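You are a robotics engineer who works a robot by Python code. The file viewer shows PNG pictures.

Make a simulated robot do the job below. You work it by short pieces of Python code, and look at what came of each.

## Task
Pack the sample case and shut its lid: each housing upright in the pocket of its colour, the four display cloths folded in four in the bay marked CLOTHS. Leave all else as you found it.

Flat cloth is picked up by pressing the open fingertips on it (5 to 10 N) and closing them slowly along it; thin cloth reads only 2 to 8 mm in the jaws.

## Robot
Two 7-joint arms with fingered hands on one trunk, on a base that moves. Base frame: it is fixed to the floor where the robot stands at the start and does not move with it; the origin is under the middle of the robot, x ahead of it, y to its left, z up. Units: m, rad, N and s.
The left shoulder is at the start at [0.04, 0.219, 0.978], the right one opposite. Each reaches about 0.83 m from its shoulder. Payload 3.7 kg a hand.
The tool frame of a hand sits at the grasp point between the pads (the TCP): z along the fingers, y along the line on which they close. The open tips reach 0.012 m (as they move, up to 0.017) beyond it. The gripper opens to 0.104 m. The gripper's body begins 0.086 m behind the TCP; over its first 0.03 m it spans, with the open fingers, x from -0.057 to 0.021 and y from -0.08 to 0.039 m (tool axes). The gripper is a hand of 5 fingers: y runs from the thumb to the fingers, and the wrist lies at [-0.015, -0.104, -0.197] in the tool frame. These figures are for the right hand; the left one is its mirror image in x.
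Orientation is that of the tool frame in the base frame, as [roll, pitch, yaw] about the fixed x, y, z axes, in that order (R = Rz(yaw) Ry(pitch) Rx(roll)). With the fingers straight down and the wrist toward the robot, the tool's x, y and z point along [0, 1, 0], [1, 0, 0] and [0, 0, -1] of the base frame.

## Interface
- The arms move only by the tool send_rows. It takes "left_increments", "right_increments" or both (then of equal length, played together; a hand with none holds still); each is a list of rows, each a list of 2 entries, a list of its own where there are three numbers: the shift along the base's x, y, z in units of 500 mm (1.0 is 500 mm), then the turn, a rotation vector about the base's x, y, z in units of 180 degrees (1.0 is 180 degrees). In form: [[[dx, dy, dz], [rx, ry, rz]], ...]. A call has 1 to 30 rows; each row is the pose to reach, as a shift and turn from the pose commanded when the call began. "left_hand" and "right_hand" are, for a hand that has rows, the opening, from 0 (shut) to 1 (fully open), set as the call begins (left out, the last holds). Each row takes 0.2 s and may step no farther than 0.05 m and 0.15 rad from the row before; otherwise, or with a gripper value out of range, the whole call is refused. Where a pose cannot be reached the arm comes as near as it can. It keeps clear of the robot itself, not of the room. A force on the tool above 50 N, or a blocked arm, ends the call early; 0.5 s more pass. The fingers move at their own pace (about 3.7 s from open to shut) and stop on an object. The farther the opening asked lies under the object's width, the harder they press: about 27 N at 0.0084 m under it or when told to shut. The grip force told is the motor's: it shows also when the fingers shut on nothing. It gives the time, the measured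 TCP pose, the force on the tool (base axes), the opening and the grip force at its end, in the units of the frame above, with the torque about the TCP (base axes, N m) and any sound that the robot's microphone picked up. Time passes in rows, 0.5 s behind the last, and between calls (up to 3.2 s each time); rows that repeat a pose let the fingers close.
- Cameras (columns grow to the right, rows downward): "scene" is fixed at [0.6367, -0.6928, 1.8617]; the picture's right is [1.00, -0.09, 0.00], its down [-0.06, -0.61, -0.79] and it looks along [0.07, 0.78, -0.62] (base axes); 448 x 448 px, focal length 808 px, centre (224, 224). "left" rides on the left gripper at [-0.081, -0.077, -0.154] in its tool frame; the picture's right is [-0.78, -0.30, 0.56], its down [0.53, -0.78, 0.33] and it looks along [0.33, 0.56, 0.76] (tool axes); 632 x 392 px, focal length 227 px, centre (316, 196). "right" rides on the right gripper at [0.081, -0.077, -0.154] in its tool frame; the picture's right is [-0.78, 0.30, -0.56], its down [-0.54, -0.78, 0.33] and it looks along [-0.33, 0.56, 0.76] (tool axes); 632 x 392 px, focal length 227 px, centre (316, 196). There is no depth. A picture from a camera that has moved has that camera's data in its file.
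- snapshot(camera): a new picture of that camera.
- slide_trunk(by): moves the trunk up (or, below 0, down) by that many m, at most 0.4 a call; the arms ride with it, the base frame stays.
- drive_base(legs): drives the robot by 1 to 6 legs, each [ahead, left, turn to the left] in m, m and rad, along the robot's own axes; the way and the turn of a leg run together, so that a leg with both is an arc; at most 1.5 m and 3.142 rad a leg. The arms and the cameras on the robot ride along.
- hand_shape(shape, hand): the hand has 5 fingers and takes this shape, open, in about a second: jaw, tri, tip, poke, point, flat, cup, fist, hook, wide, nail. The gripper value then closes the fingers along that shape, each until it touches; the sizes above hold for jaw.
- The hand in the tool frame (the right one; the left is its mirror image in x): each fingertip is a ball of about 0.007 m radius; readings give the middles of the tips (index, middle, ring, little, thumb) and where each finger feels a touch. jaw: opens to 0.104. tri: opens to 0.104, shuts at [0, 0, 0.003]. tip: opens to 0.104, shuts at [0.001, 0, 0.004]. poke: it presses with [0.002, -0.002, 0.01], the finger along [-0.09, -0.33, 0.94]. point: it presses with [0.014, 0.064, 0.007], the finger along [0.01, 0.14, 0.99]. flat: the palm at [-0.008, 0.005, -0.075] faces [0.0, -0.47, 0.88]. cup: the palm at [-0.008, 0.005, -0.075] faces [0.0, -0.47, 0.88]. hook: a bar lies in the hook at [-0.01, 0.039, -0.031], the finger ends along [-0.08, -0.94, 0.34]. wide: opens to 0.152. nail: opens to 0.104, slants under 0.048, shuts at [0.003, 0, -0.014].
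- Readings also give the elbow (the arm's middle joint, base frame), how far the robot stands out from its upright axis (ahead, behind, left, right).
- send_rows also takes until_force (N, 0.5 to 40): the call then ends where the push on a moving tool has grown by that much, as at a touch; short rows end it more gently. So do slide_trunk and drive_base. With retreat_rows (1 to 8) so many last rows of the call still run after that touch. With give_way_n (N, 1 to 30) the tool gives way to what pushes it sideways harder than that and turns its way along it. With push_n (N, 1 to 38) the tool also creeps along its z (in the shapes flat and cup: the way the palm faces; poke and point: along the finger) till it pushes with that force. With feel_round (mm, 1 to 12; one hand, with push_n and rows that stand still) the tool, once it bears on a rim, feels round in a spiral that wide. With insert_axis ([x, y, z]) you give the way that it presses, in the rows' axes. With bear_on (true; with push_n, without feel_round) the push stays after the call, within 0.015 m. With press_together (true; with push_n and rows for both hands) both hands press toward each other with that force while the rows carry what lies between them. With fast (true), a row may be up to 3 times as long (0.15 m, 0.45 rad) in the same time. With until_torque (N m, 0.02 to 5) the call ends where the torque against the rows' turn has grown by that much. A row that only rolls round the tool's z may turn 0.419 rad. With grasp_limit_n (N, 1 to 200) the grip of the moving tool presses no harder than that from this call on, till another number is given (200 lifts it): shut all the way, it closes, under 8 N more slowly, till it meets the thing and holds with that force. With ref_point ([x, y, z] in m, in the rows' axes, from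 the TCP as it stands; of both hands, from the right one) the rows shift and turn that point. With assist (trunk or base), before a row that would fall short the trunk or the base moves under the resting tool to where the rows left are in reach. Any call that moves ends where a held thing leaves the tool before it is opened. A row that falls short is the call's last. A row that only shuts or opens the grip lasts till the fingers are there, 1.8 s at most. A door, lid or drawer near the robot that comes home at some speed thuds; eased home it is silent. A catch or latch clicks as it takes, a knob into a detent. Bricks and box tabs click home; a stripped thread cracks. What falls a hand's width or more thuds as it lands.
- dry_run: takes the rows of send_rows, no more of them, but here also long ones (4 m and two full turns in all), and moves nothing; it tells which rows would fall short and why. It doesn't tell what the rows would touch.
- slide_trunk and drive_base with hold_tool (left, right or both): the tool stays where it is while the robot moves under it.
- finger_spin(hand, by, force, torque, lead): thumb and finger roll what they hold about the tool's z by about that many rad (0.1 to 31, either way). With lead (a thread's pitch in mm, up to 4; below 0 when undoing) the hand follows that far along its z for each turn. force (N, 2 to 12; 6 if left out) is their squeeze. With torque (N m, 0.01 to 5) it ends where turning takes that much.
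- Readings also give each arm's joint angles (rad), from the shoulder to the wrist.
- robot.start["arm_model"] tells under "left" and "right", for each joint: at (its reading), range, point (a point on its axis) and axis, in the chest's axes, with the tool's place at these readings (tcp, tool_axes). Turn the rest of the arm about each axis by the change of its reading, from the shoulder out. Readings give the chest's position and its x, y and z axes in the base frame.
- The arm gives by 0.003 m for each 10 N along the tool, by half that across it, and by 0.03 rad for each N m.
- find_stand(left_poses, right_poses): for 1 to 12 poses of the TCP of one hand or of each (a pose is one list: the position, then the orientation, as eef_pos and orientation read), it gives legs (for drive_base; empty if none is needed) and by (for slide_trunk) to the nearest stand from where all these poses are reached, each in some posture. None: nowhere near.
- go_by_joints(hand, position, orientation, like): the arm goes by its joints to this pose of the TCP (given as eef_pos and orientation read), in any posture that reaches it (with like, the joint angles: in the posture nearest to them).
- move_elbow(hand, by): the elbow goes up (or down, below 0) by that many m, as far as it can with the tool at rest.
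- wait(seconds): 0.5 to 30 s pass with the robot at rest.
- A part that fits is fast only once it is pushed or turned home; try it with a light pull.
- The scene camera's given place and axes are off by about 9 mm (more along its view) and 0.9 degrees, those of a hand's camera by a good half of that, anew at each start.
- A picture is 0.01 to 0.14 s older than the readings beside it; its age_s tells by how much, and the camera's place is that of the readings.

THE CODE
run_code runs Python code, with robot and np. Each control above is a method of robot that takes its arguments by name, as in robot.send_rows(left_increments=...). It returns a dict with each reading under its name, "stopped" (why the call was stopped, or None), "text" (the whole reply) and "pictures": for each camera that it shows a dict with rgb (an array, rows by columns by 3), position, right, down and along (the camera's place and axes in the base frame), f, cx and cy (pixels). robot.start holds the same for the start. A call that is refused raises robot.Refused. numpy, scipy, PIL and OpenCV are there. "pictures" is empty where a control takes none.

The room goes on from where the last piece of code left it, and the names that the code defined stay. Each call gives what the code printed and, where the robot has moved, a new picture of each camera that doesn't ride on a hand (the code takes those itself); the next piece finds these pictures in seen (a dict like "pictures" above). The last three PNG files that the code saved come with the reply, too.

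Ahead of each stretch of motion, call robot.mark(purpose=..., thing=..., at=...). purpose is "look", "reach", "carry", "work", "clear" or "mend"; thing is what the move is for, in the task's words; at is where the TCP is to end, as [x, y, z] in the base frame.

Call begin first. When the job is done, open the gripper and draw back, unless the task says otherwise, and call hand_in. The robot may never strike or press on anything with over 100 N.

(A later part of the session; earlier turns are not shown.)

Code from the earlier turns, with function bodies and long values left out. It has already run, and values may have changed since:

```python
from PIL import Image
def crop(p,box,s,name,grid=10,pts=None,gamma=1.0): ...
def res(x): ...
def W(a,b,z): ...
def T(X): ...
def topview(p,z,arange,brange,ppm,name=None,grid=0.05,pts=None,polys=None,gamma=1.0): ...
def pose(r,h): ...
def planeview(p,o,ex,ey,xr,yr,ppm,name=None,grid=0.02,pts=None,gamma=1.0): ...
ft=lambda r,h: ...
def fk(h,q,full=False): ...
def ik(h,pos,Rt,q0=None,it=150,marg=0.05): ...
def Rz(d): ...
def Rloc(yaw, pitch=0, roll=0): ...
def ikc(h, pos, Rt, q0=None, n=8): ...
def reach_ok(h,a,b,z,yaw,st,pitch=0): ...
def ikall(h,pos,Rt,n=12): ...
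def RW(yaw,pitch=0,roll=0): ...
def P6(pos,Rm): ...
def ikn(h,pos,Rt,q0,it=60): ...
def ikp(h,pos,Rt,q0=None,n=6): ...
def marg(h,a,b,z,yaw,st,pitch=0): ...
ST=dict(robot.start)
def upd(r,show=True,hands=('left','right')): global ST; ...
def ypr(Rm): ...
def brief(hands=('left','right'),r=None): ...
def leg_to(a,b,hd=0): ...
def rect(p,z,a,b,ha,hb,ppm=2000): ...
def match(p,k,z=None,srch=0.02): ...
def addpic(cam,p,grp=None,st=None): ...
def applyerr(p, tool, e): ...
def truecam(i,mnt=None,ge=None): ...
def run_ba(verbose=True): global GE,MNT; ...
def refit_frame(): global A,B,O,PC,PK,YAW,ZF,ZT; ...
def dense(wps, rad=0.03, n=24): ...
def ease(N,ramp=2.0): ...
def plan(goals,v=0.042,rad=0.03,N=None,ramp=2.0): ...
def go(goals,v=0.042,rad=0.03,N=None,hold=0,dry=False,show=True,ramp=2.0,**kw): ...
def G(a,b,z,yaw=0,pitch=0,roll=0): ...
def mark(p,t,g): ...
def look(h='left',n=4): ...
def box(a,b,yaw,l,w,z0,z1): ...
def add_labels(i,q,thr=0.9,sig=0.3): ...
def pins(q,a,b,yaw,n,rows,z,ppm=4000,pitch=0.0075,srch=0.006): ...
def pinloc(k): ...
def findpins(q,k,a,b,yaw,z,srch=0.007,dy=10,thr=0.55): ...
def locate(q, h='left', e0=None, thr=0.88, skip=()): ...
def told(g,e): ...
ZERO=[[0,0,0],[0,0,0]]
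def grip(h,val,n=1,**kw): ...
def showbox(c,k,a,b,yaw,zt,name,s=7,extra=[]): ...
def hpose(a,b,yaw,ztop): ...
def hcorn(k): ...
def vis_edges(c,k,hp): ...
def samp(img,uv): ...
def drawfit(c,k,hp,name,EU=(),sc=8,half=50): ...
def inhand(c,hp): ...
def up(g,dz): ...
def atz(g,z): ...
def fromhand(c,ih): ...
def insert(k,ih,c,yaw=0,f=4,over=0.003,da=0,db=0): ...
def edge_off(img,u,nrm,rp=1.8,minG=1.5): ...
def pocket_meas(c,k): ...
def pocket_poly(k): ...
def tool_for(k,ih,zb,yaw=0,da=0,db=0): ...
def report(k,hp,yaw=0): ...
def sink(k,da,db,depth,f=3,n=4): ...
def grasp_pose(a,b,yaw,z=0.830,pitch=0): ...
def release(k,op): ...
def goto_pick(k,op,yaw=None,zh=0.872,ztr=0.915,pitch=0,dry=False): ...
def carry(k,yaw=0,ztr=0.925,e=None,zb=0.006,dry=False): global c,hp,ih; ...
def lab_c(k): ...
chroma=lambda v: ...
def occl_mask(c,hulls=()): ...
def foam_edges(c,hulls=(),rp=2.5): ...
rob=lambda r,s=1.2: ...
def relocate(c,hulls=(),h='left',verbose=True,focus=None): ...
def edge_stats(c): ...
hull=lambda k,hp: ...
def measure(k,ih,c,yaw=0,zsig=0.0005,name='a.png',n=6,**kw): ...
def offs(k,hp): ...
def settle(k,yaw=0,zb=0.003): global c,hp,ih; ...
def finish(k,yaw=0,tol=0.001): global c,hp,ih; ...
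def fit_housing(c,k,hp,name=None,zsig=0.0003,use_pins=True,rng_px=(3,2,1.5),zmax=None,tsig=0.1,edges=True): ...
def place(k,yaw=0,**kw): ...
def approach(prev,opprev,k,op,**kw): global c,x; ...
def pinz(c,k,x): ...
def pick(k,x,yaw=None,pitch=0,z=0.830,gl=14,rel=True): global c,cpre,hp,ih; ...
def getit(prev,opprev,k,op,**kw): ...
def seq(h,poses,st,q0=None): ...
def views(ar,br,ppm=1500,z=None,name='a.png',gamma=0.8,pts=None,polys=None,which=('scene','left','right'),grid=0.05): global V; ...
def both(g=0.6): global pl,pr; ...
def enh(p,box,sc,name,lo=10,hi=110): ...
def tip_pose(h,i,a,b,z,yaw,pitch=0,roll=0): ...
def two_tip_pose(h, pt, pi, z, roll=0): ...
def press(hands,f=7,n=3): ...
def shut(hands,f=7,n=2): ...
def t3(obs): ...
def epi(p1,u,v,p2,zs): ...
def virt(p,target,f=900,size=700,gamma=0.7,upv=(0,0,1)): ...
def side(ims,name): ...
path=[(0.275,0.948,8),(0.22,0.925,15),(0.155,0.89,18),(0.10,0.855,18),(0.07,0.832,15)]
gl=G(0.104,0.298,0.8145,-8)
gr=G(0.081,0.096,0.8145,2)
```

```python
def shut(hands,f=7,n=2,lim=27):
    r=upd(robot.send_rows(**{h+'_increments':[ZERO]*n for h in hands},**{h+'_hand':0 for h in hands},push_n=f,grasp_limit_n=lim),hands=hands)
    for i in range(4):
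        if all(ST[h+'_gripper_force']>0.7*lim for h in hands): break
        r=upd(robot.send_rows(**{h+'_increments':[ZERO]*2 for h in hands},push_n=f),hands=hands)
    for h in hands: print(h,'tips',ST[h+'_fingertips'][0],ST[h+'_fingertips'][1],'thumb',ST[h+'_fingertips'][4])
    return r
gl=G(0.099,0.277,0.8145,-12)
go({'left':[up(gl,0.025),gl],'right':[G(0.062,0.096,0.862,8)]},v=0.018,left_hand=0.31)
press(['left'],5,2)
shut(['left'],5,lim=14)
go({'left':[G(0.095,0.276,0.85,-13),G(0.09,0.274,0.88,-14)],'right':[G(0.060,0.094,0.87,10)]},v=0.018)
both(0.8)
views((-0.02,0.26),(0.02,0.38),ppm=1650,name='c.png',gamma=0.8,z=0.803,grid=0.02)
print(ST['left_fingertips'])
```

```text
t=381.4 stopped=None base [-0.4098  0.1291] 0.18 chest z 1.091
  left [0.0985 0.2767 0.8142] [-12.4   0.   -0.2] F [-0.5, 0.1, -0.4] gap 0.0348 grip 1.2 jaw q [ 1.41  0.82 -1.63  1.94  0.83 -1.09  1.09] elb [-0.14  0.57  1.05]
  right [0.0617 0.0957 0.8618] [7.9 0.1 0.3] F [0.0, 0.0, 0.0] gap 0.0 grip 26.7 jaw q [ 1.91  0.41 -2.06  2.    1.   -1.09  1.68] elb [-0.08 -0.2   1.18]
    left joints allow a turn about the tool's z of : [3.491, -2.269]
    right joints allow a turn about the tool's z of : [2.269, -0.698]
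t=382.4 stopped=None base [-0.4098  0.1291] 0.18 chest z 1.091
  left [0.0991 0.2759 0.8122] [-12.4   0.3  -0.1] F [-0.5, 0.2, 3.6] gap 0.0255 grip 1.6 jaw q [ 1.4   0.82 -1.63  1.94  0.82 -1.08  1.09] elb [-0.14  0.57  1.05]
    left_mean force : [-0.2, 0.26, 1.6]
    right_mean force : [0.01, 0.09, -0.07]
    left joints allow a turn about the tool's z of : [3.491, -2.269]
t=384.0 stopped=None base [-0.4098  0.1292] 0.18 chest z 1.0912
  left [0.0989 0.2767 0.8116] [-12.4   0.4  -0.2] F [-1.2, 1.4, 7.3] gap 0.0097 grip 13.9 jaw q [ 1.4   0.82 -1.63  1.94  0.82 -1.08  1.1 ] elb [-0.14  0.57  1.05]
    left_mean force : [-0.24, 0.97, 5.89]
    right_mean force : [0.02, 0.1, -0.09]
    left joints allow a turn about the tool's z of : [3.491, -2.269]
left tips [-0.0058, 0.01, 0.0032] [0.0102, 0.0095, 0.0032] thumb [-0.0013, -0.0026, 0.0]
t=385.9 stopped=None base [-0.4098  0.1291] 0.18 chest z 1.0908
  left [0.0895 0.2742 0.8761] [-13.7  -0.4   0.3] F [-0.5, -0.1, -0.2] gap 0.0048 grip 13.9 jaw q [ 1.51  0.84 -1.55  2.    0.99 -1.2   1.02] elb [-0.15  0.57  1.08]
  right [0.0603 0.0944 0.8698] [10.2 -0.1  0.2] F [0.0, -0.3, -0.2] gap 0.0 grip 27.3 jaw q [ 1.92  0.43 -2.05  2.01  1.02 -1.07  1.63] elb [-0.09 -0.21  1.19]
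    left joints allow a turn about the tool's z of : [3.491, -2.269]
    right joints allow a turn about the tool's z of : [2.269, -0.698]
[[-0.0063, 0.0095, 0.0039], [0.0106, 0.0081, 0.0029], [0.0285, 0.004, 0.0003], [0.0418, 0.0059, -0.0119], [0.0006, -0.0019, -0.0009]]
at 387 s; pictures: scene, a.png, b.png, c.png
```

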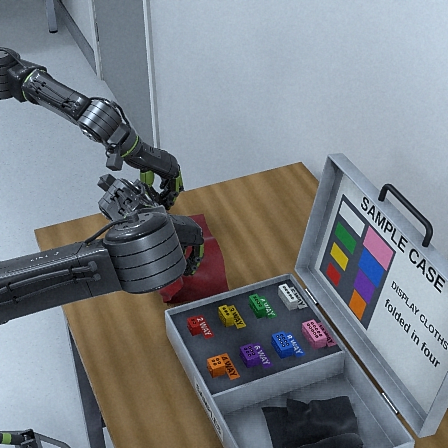

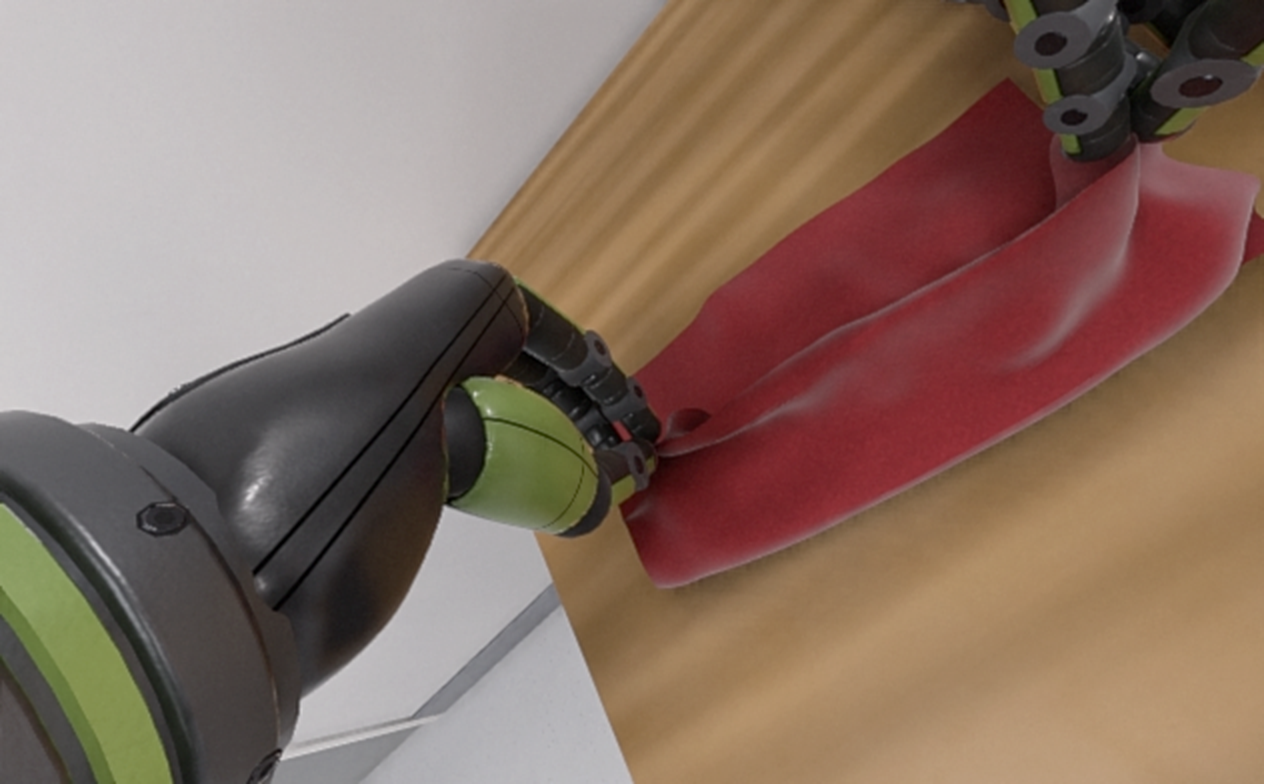

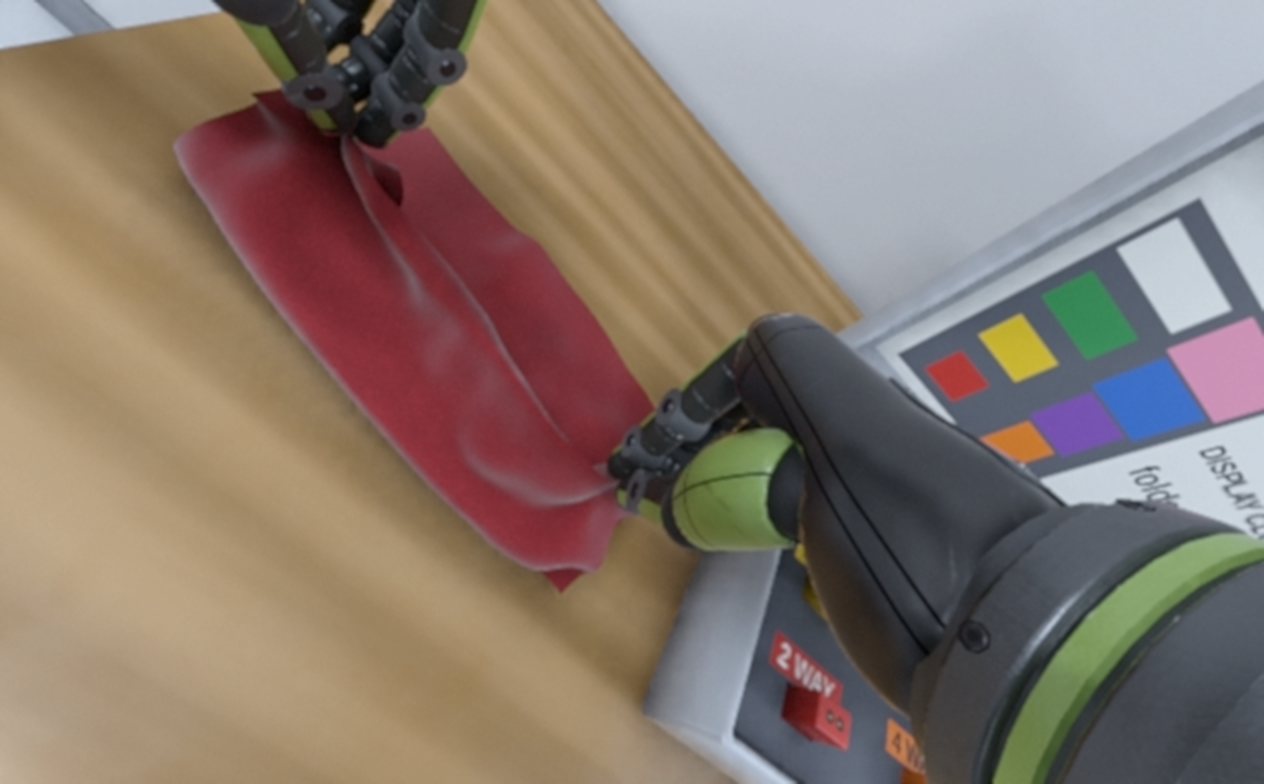

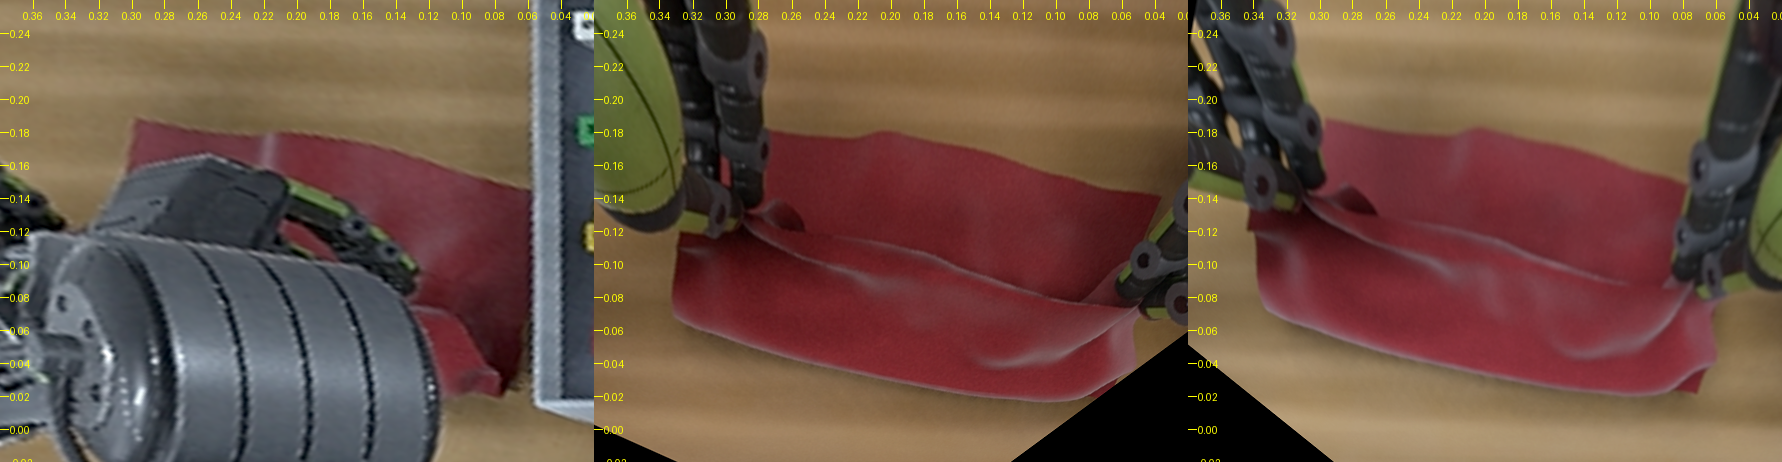

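```python
mark('work','red cloth',G(0.113,0.085,0.821,8))
go({'left':[G(0.11,0.272,0.882,-14),G(0.152,0.268,0.823,-14)],'right':[G(0.076,0.091,0.87,9),G(0.113,0.085,0.823,8)]},v=0.016)
both(0.8)
views((-0.02,0.26),(0.02,0.38),ppm=1650,name='c.png',gamma=0.8,z=0.803,grid=0.02)
print('ok')
```

```text
t=389.1 stopped=None base [-0.4098  0.1291] 0.18 chest z 1.0903
  left [0.1519 0.2675 0.8227] [-14.1  -0.    0.1] F [-0.1, 0.1, -0.4] gap 0.0046 grip 13.8 jaw q [ 1.44  0.71 -1.61  1.71  0.94 -1.02  0.93] elb [-0.12  0.54  1.06]
  right [0.1137 0.0848 0.8226] [ 8.2  0.1 -0.3] F [0.0, 0.0, 0.3] gap 0.0 grip 26.6 jaw q [ 1.81  0.39 -2.11  1.8   0.96 -0.97  1.57] elb [-0.08 -0.19  1.15]
    left joints allow a turn about the tool's z of : [2.094, -2.443]
    right joints allow a turn about the tool's z of : [2.443, -0.524]
ok
at 389 s; pictures: scene, a.png, b.png, c.png
```

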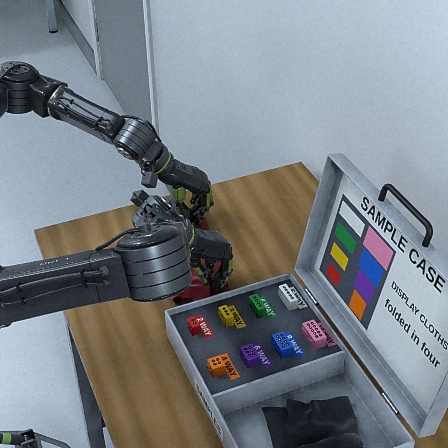

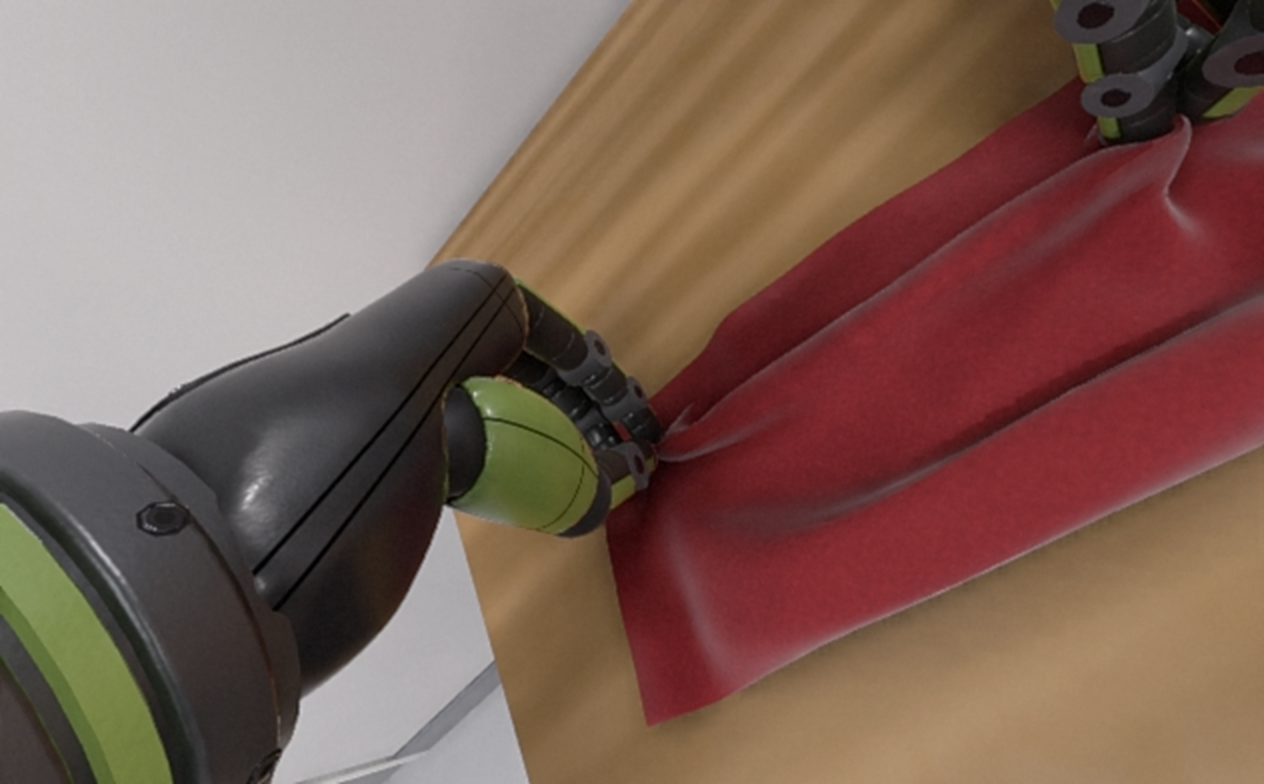

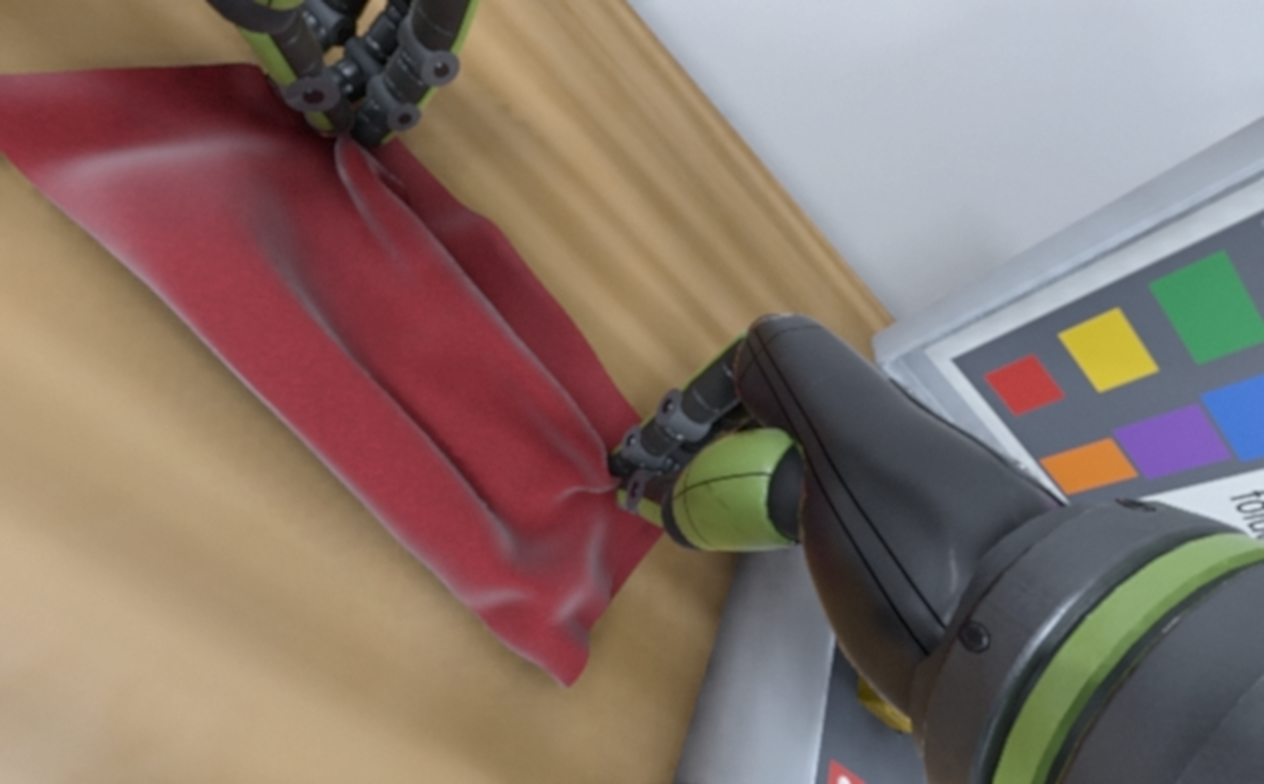

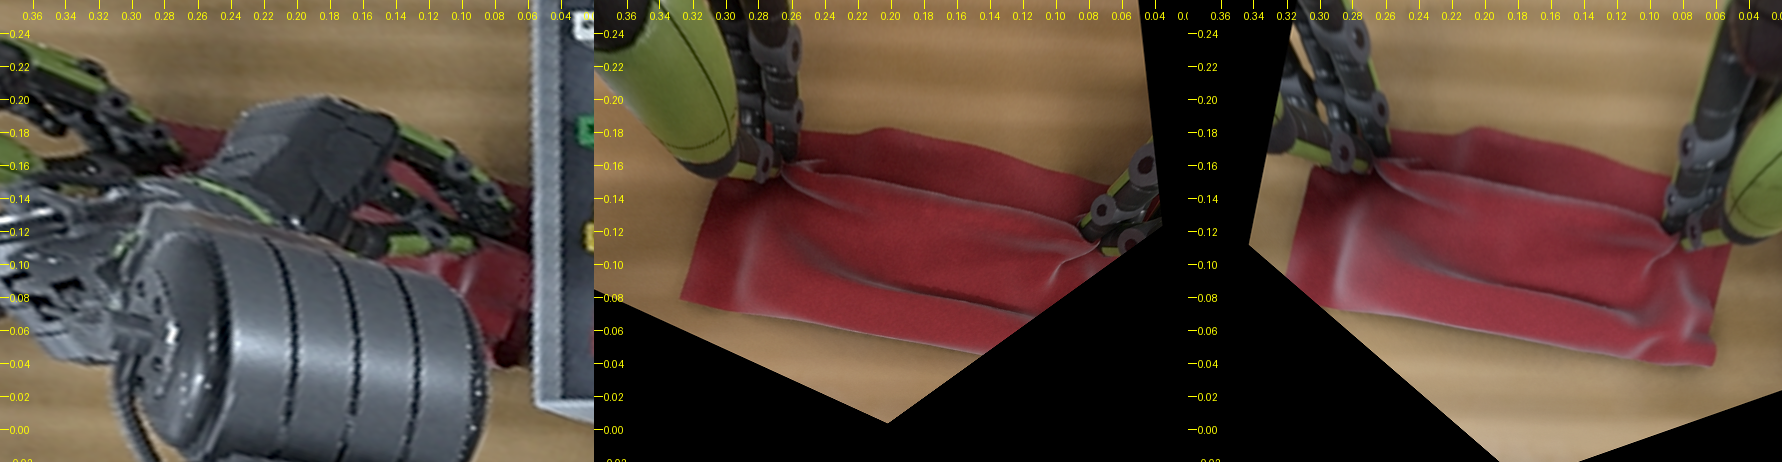

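```python
mark('clear','red cloth',G(0.13,0.085,0.90,8))
go({'left':[G(0.168,0.266,0.822,-14)],'right':[G(0.128,0.085,0.822,8)]},N=4,ramp=1.0,left_hand=0.25,right_hand=0.25)
go({'left':[G(0.195,0.262,0.828,-14),G(0.185,0.28,0.87,-20),G(0.12,0.30,0.91,-40)],'right':[G(0.153,0.088,0.828,8),G(0.15,0.088,0.87,15),G(0.10,0.075,0.91,40)]},v=0.03,rad=0.02,left_hand=0.6,right_hand=0.6)
both(0.8)
views((-0.02,0.26),(0.02,0.38),ppm=1650,name='c.png',gamma=0.8,z=0.803,grid=0.02)
print('ok')
```

```text
t=390.2 stopped=None base [-0.4098  0.1291] 0.18 chest z 1.0903
  left [0.1685 0.2659 0.8221] [-14.2  -0.    0.1] F [-0.5, 0.1, -0.6] gap 0.026 grip 0.1 jaw q [ 1.43  0.68 -1.6   1.64  0.97 -1.    0.88] elb [-0.11  0.53  1.06]
  right [0.1275 0.0848 0.8222] [ 8.2  0.1 -0.4] F [0.0, -0.2, 0.0] gap 0.0253 grip 0.0 jaw q [ 1.8   0.38 -2.1   1.74  0.98 -0.95  1.53] elb [-0.07 -0.19  1.15]
    left joints allow a turn about the tool's z of : [1.745, -2.269]
    right joints allow a turn about the tool's z of : [2.269, -0.524]
t=392.5 stopped=None base [-0.4098  0.1291] 0.18 chest z 1.0914
  left [0.1201 0.3005 0.9102] [-39.9   0.4  -0.2] F [-0.5, 0.2, -0.2] gap 0.0623 grip 0.0 jaw q [ 1.56  0.91 -1.5   1.76  1.46 -0.99  0.19] elb [-0.16  0.59  1.09]
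  right [0.1005 0.0751 0.9097] [39.8 -0.   0.1] F [0.1, -0.1, -0.2] gap 0.0605 grip 0.0 jaw q [ 1.97  0.58 -2.04  1.82  1.45 -0.71  0.65] elb [-0.11 -0.25  1.19]
    left joints allow a turn about the tool's z of : [2.618, -3.316]
    right joints allow a turn about the tool's z of : [2.967, -2.443]
ok
at 392 s; pictures: scene, a.png, b.png, c.png
```

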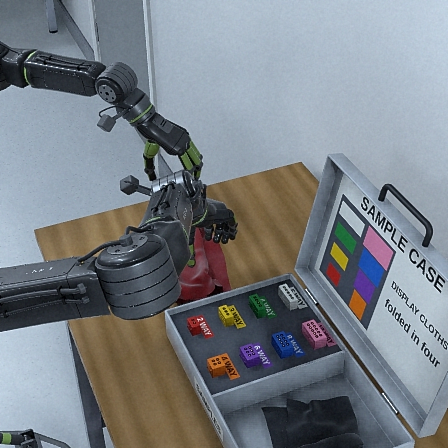

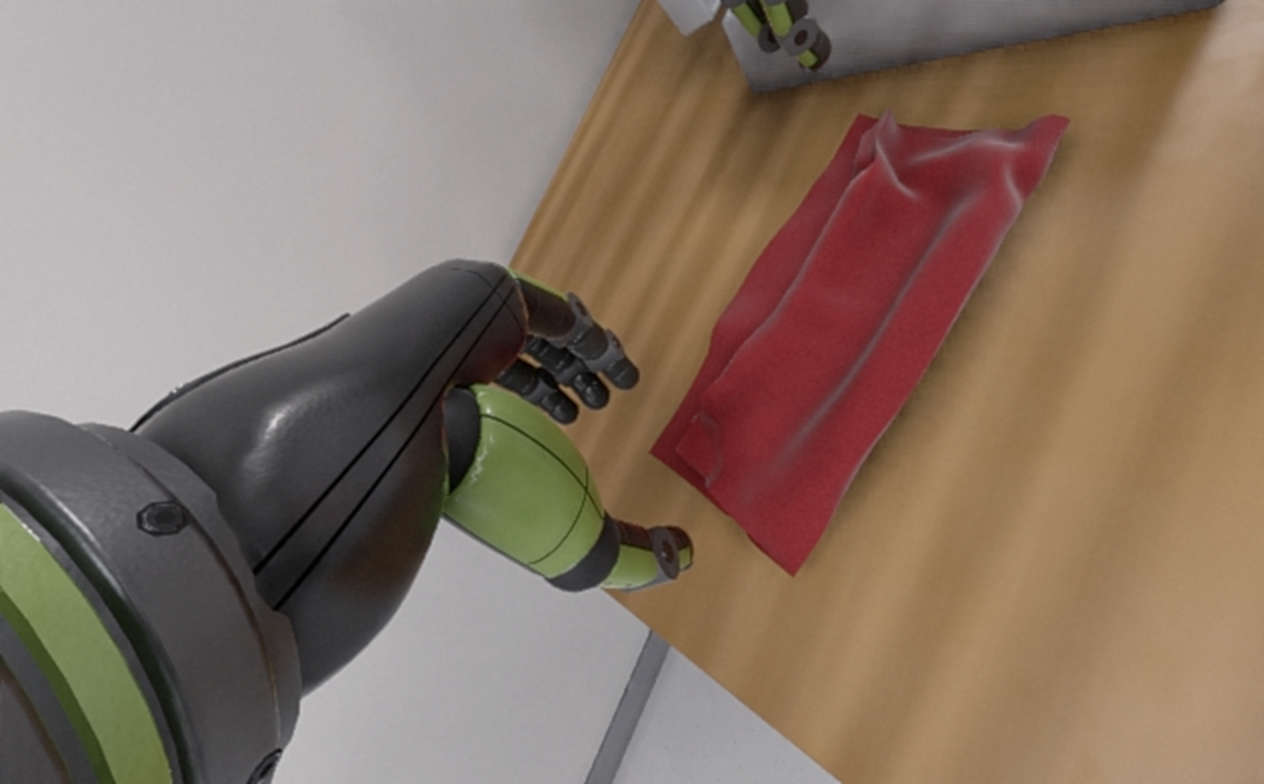

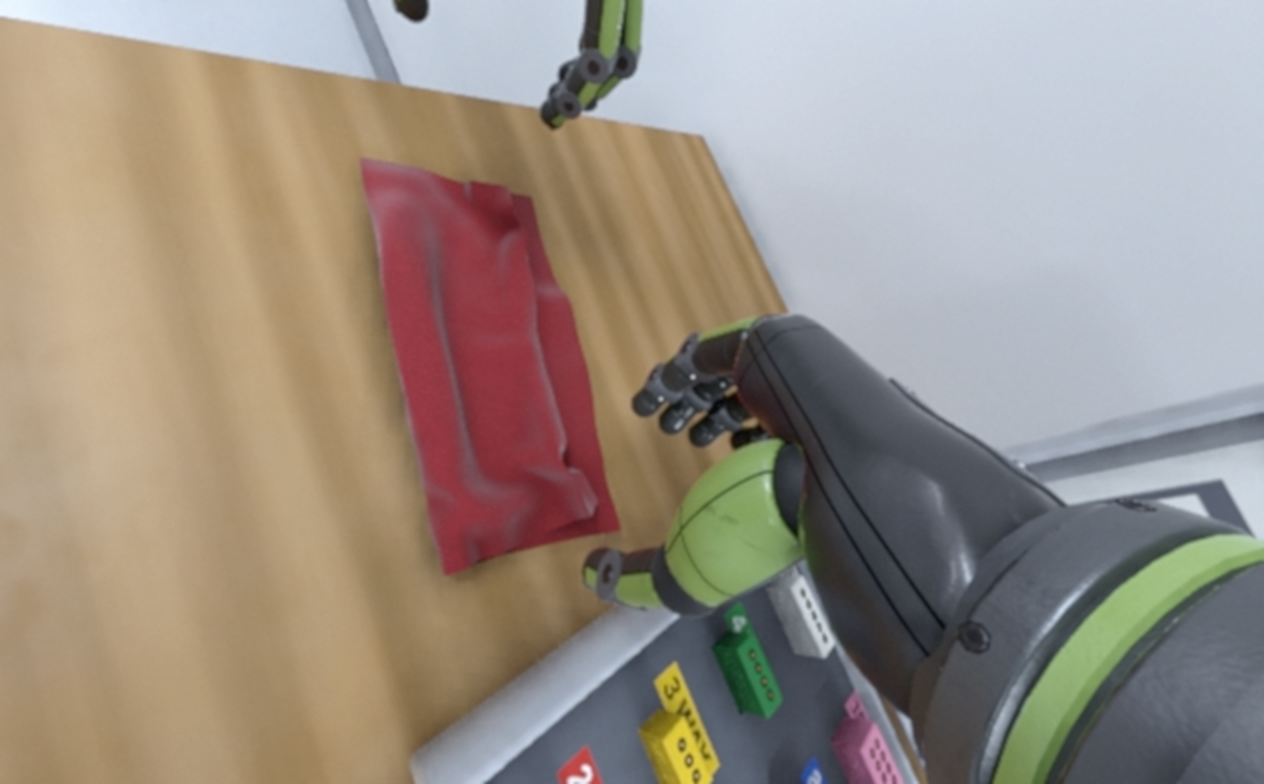

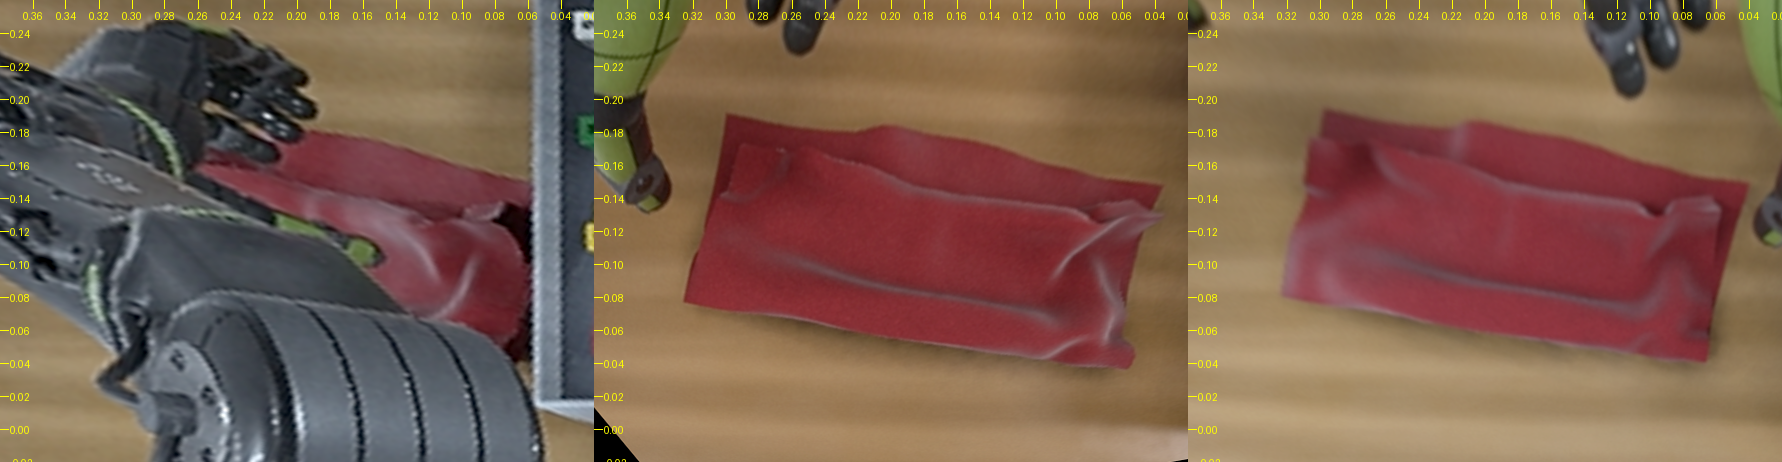

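```python
g=G(0.099,0.185,0.8165,81)
mark('reach','red cloth',g)
go({'right':[G(0.10,0.17,0.87,76),up(g,0.02),g],'left':[G(0.07,0.40,0.90,-30)]},v=0.04,right_hand=0.66)
print(np.round([T(x) for x in ft(ST,'right')],4))
press(['right'],7,3)
shut(['right'],7,lim=18)
mark('carry','red cloth',G(0.15,-0.305,0.85,0))
go({'right':[up(g,0.05)]},v=0.02)
s=look('scene',2);pl=look('left',3);pr=look('right',3)
c=W(0.11,0.185,0.83)
side([virt(pl,c,750,700),virt(pr,c,600,700),virt(s,c,3300,700)],'w1.png')
Image.open('w1.png').save('a.png');print('ok')
```

```text
t=394.8 stopped=None base [-0.4098  0.1291] 0.18 chest z 1.0908
  right [0.0985 0.1848 0.8167] [80.9 -0.   0.4] F [0.1, -0.2, 0.2] gap 0.0693 grip 0.1 jaw q [ 1.56  0.29 -1.8   1.35  1.92 -0.74 -0.51] elb [-0.06 -0.16  1.08]
  left [0.0693 0.4003 0.9004] [-30.2  -0.3  -0.3] F [-0.3, -0.2, -0.6] gap 0.0623 grip 0.1 jaw q [ 1.52  1.23 -1.48  1.95  1.44 -0.99  0.22] elb [-0.25  0.64  1.09]
    left joints allow a turn about the tool's z of : [2.967, -2.793]
    right joints allow a turn about the tool's z of : [0.349, -1.047]
[[0.0994 0.2269 0.8129]
 [0.1158 0.2235 0.8125]
 [0.1321 0.22   0.8164]
 [0.147  0.2181 0.8288]
 [0.0916 0.1438 0.8139]]
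t=395.7 stopped=None base [-0.4098  0.1291] 0.18 chest z 1.091
  right [0.0987 0.1855 0.8108] [80.9  0.3  0.2] F [0.1, 0.2, 4.8] gap 0.0691 grip 0.0 jaw q [ 1.54  0.29 -1.8   1.35  1.92 -0.73 -0.52] elb [-0.06 -0.16  1.08]
    left_mean force : [-0.36, -0.14, -0.44]
    right_mean force : [-0.07, 0.03, 1.39]
    right joints allow a turn about the tool's z of : [0.175, -1.047]
t=399.4 stopped=None base [-0.4098  0.1291] 0.18 chest z 1.0909
  right [0.0988 0.1857 0.8118] [80.9  0.1  0.2] F [0.4, -0.8, 6.6] gap 0.0 grip 18.1 jaw q [ 1.54  0.29 -1.8   1.35  1.92 -0.74 -0.52] elb [-0.06 -0.16  1.08]
    left_mean force : [-0.36, -0.17, -0.43]
    right_mean force : [0.52, -0.76, 7.12]
    right joints allow a turn about the tool's z of : [0.175, -1.047]
right tips [0.0054, 0.0009, 0.0044] [-0.0132, 0.0016, 0.0044] thumb [-0.0014, -0.0132, 0.0045]
t=401.0 stopped=None base [-0.4098  0.1292] 0.18 chest z 1.0908
  right [0.0985 0.1848 0.863 ] [80.9 -0.2  0.1] F [0.0, -0.2, -0.4] gap 0.0 grip 18.2 jaw q [ 1.62  0.31 -1.75  1.39  1.93 -0.82 -0.46] elb [-0.06 -0.17  1.1 ]
    right joints allow a turn about the tool's z of : [2.967, -1.047]
ok
at 401 s; pictures: scene
```

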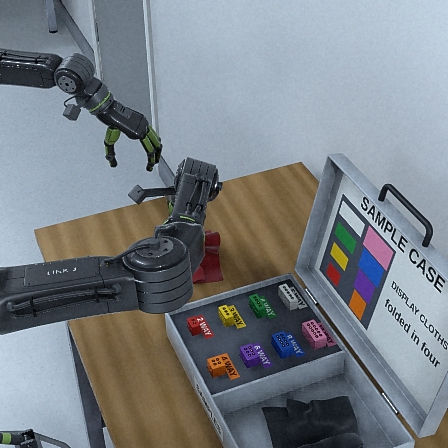

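View /workdir/runs/start0/w1.png

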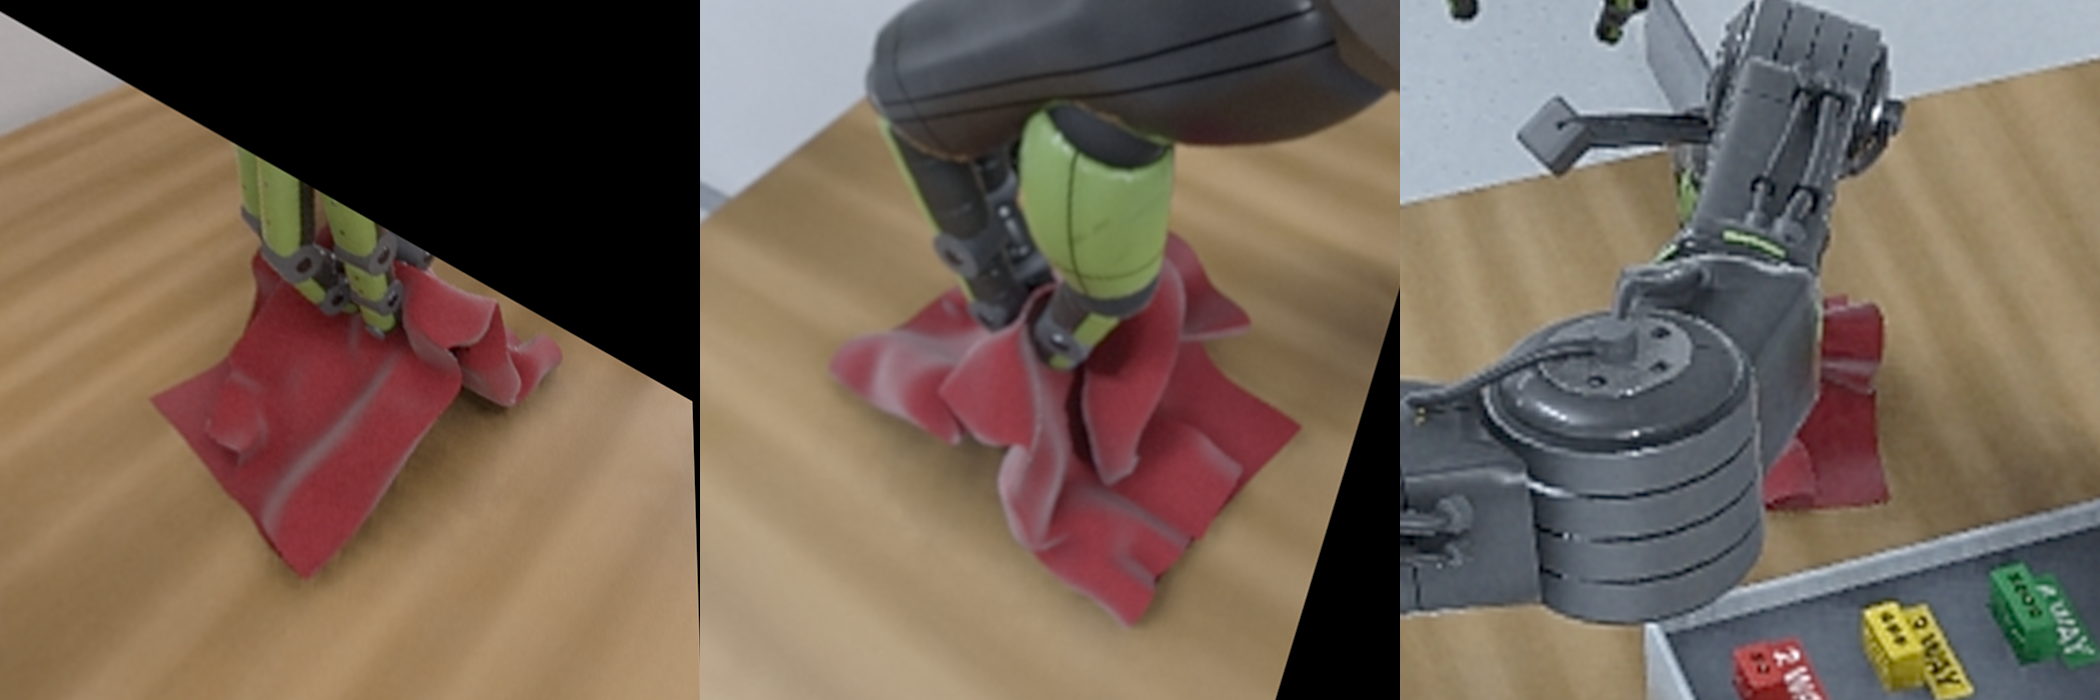

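```python
def trio(c,name='a.png',fl=650,fr=550,fs=3000,size=620,n=2):
    global s,pl,pr
    s=look('scene',n);pl=look('left',n);pr=look('right',n)
    side([virt(pl,c,fl,size),virt(pr,c,fr,size),virt(s,c,fs,size)],name)
wp=[G(0.095,0.183,0.95,81),G(0.02,0.12,0.985,68),G(-0.045,0.02,0.985,48),G(-0.06,-0.16,0.975,15),G(-0.055,-0.288,0.945,0)]
go({'right':wp},v=0.038,rad=0.05)
pr=look('right',3);crop(pr,(180,130,420,340),5,'b.png',grid=20,gamma=0.8)
crop(look('scene',3),(140,340,260,448),8,'c.png',grid=20,gamma=0.6)
print('ok')
```

```text
t=406.0 stopped=None base [-0.4098  0.1291] 0.18 chest z 1.0912
  right [-0.0546 -0.2878  0.9449] [ 0.4 -0.2 -0.1] F [-0.4, -0.1, -0.3] gap 0.0 grip 17.8 jaw q [ 2.3   1.85 -1.97  2.24  1.35 -1.34  0.41] elb [-0.42 -0.4   1.04]
    right joints allow a turn about the tool's z of : [2.443, -3.491]
ok
at 406 s; pictures: scene, b.png, c.png
```

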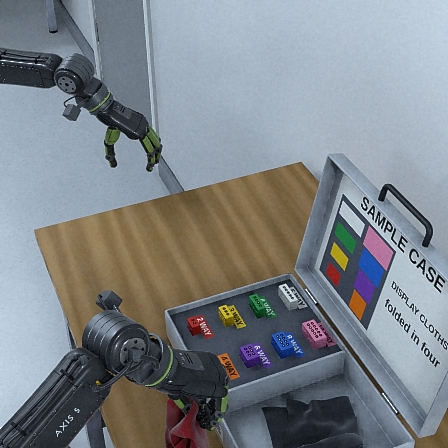

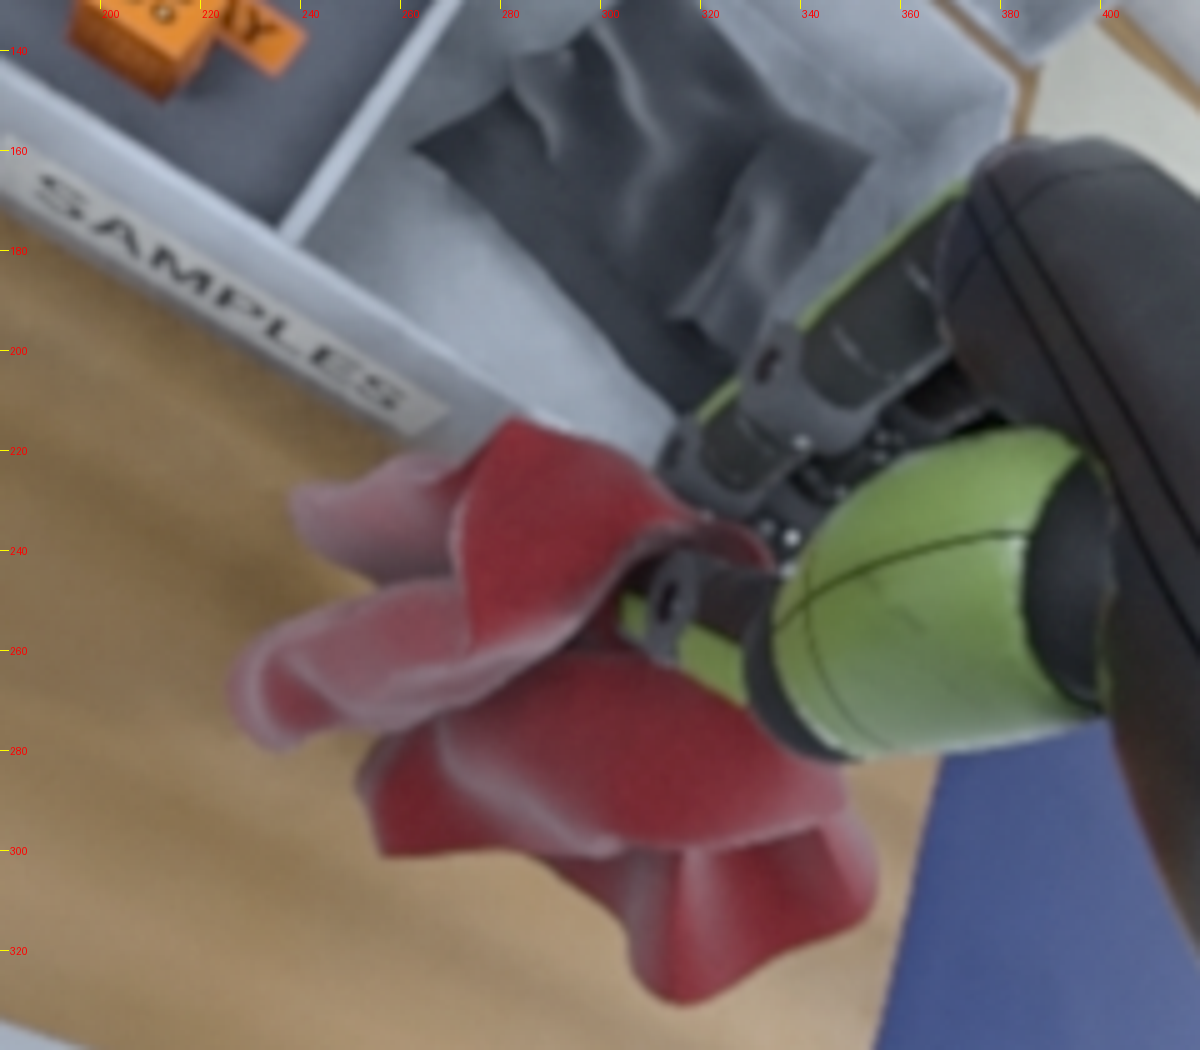

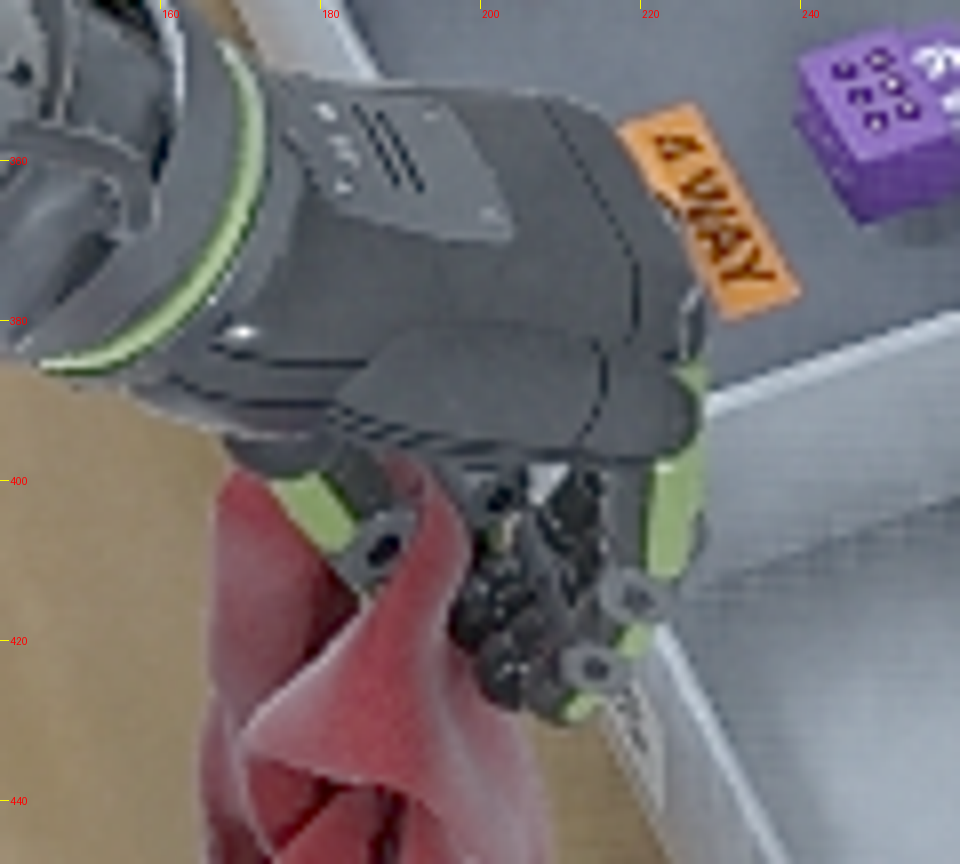

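```python
wp=[G(-0.01,-0.288,0.925,0),G(0.06,-0.288,0.905,0),G(0.12,-0.288,0.872,0),G(0.158,-0.288,0.846,0)]
go({'right':wp},v=0.022,rad=0.03)
views((0.0,0.25),(-0.41,-0.20),ppm=3200,z=0.82,name='a.png',gamma=0.7,which=('scene','right'),grid=0.02)
pr=look('right',4);crop(pr,(130,180,420,392),4,'b.png',grid=20,gamma=0.7)
print('ok')
```

```text
t=409.5 stopped=None base [-0.4098  0.1292] 0.18 chest z 1.0915
  right [ 0.1579 -0.2882  0.8454] [-0.2  0.3  0. ] F [0.1, -0.2, -0.2] gap 0.0 grip 17.9 jaw q [ 1.85  1.14 -2.12  1.5   1.4  -0.68  0.5 ] elb [-0.22 -0.37  1.12]
    right joints allow a turn about the tool's z of : [2.443, -1.396]
ok
at 410 s; pictures: scene, a.png, b.png
```

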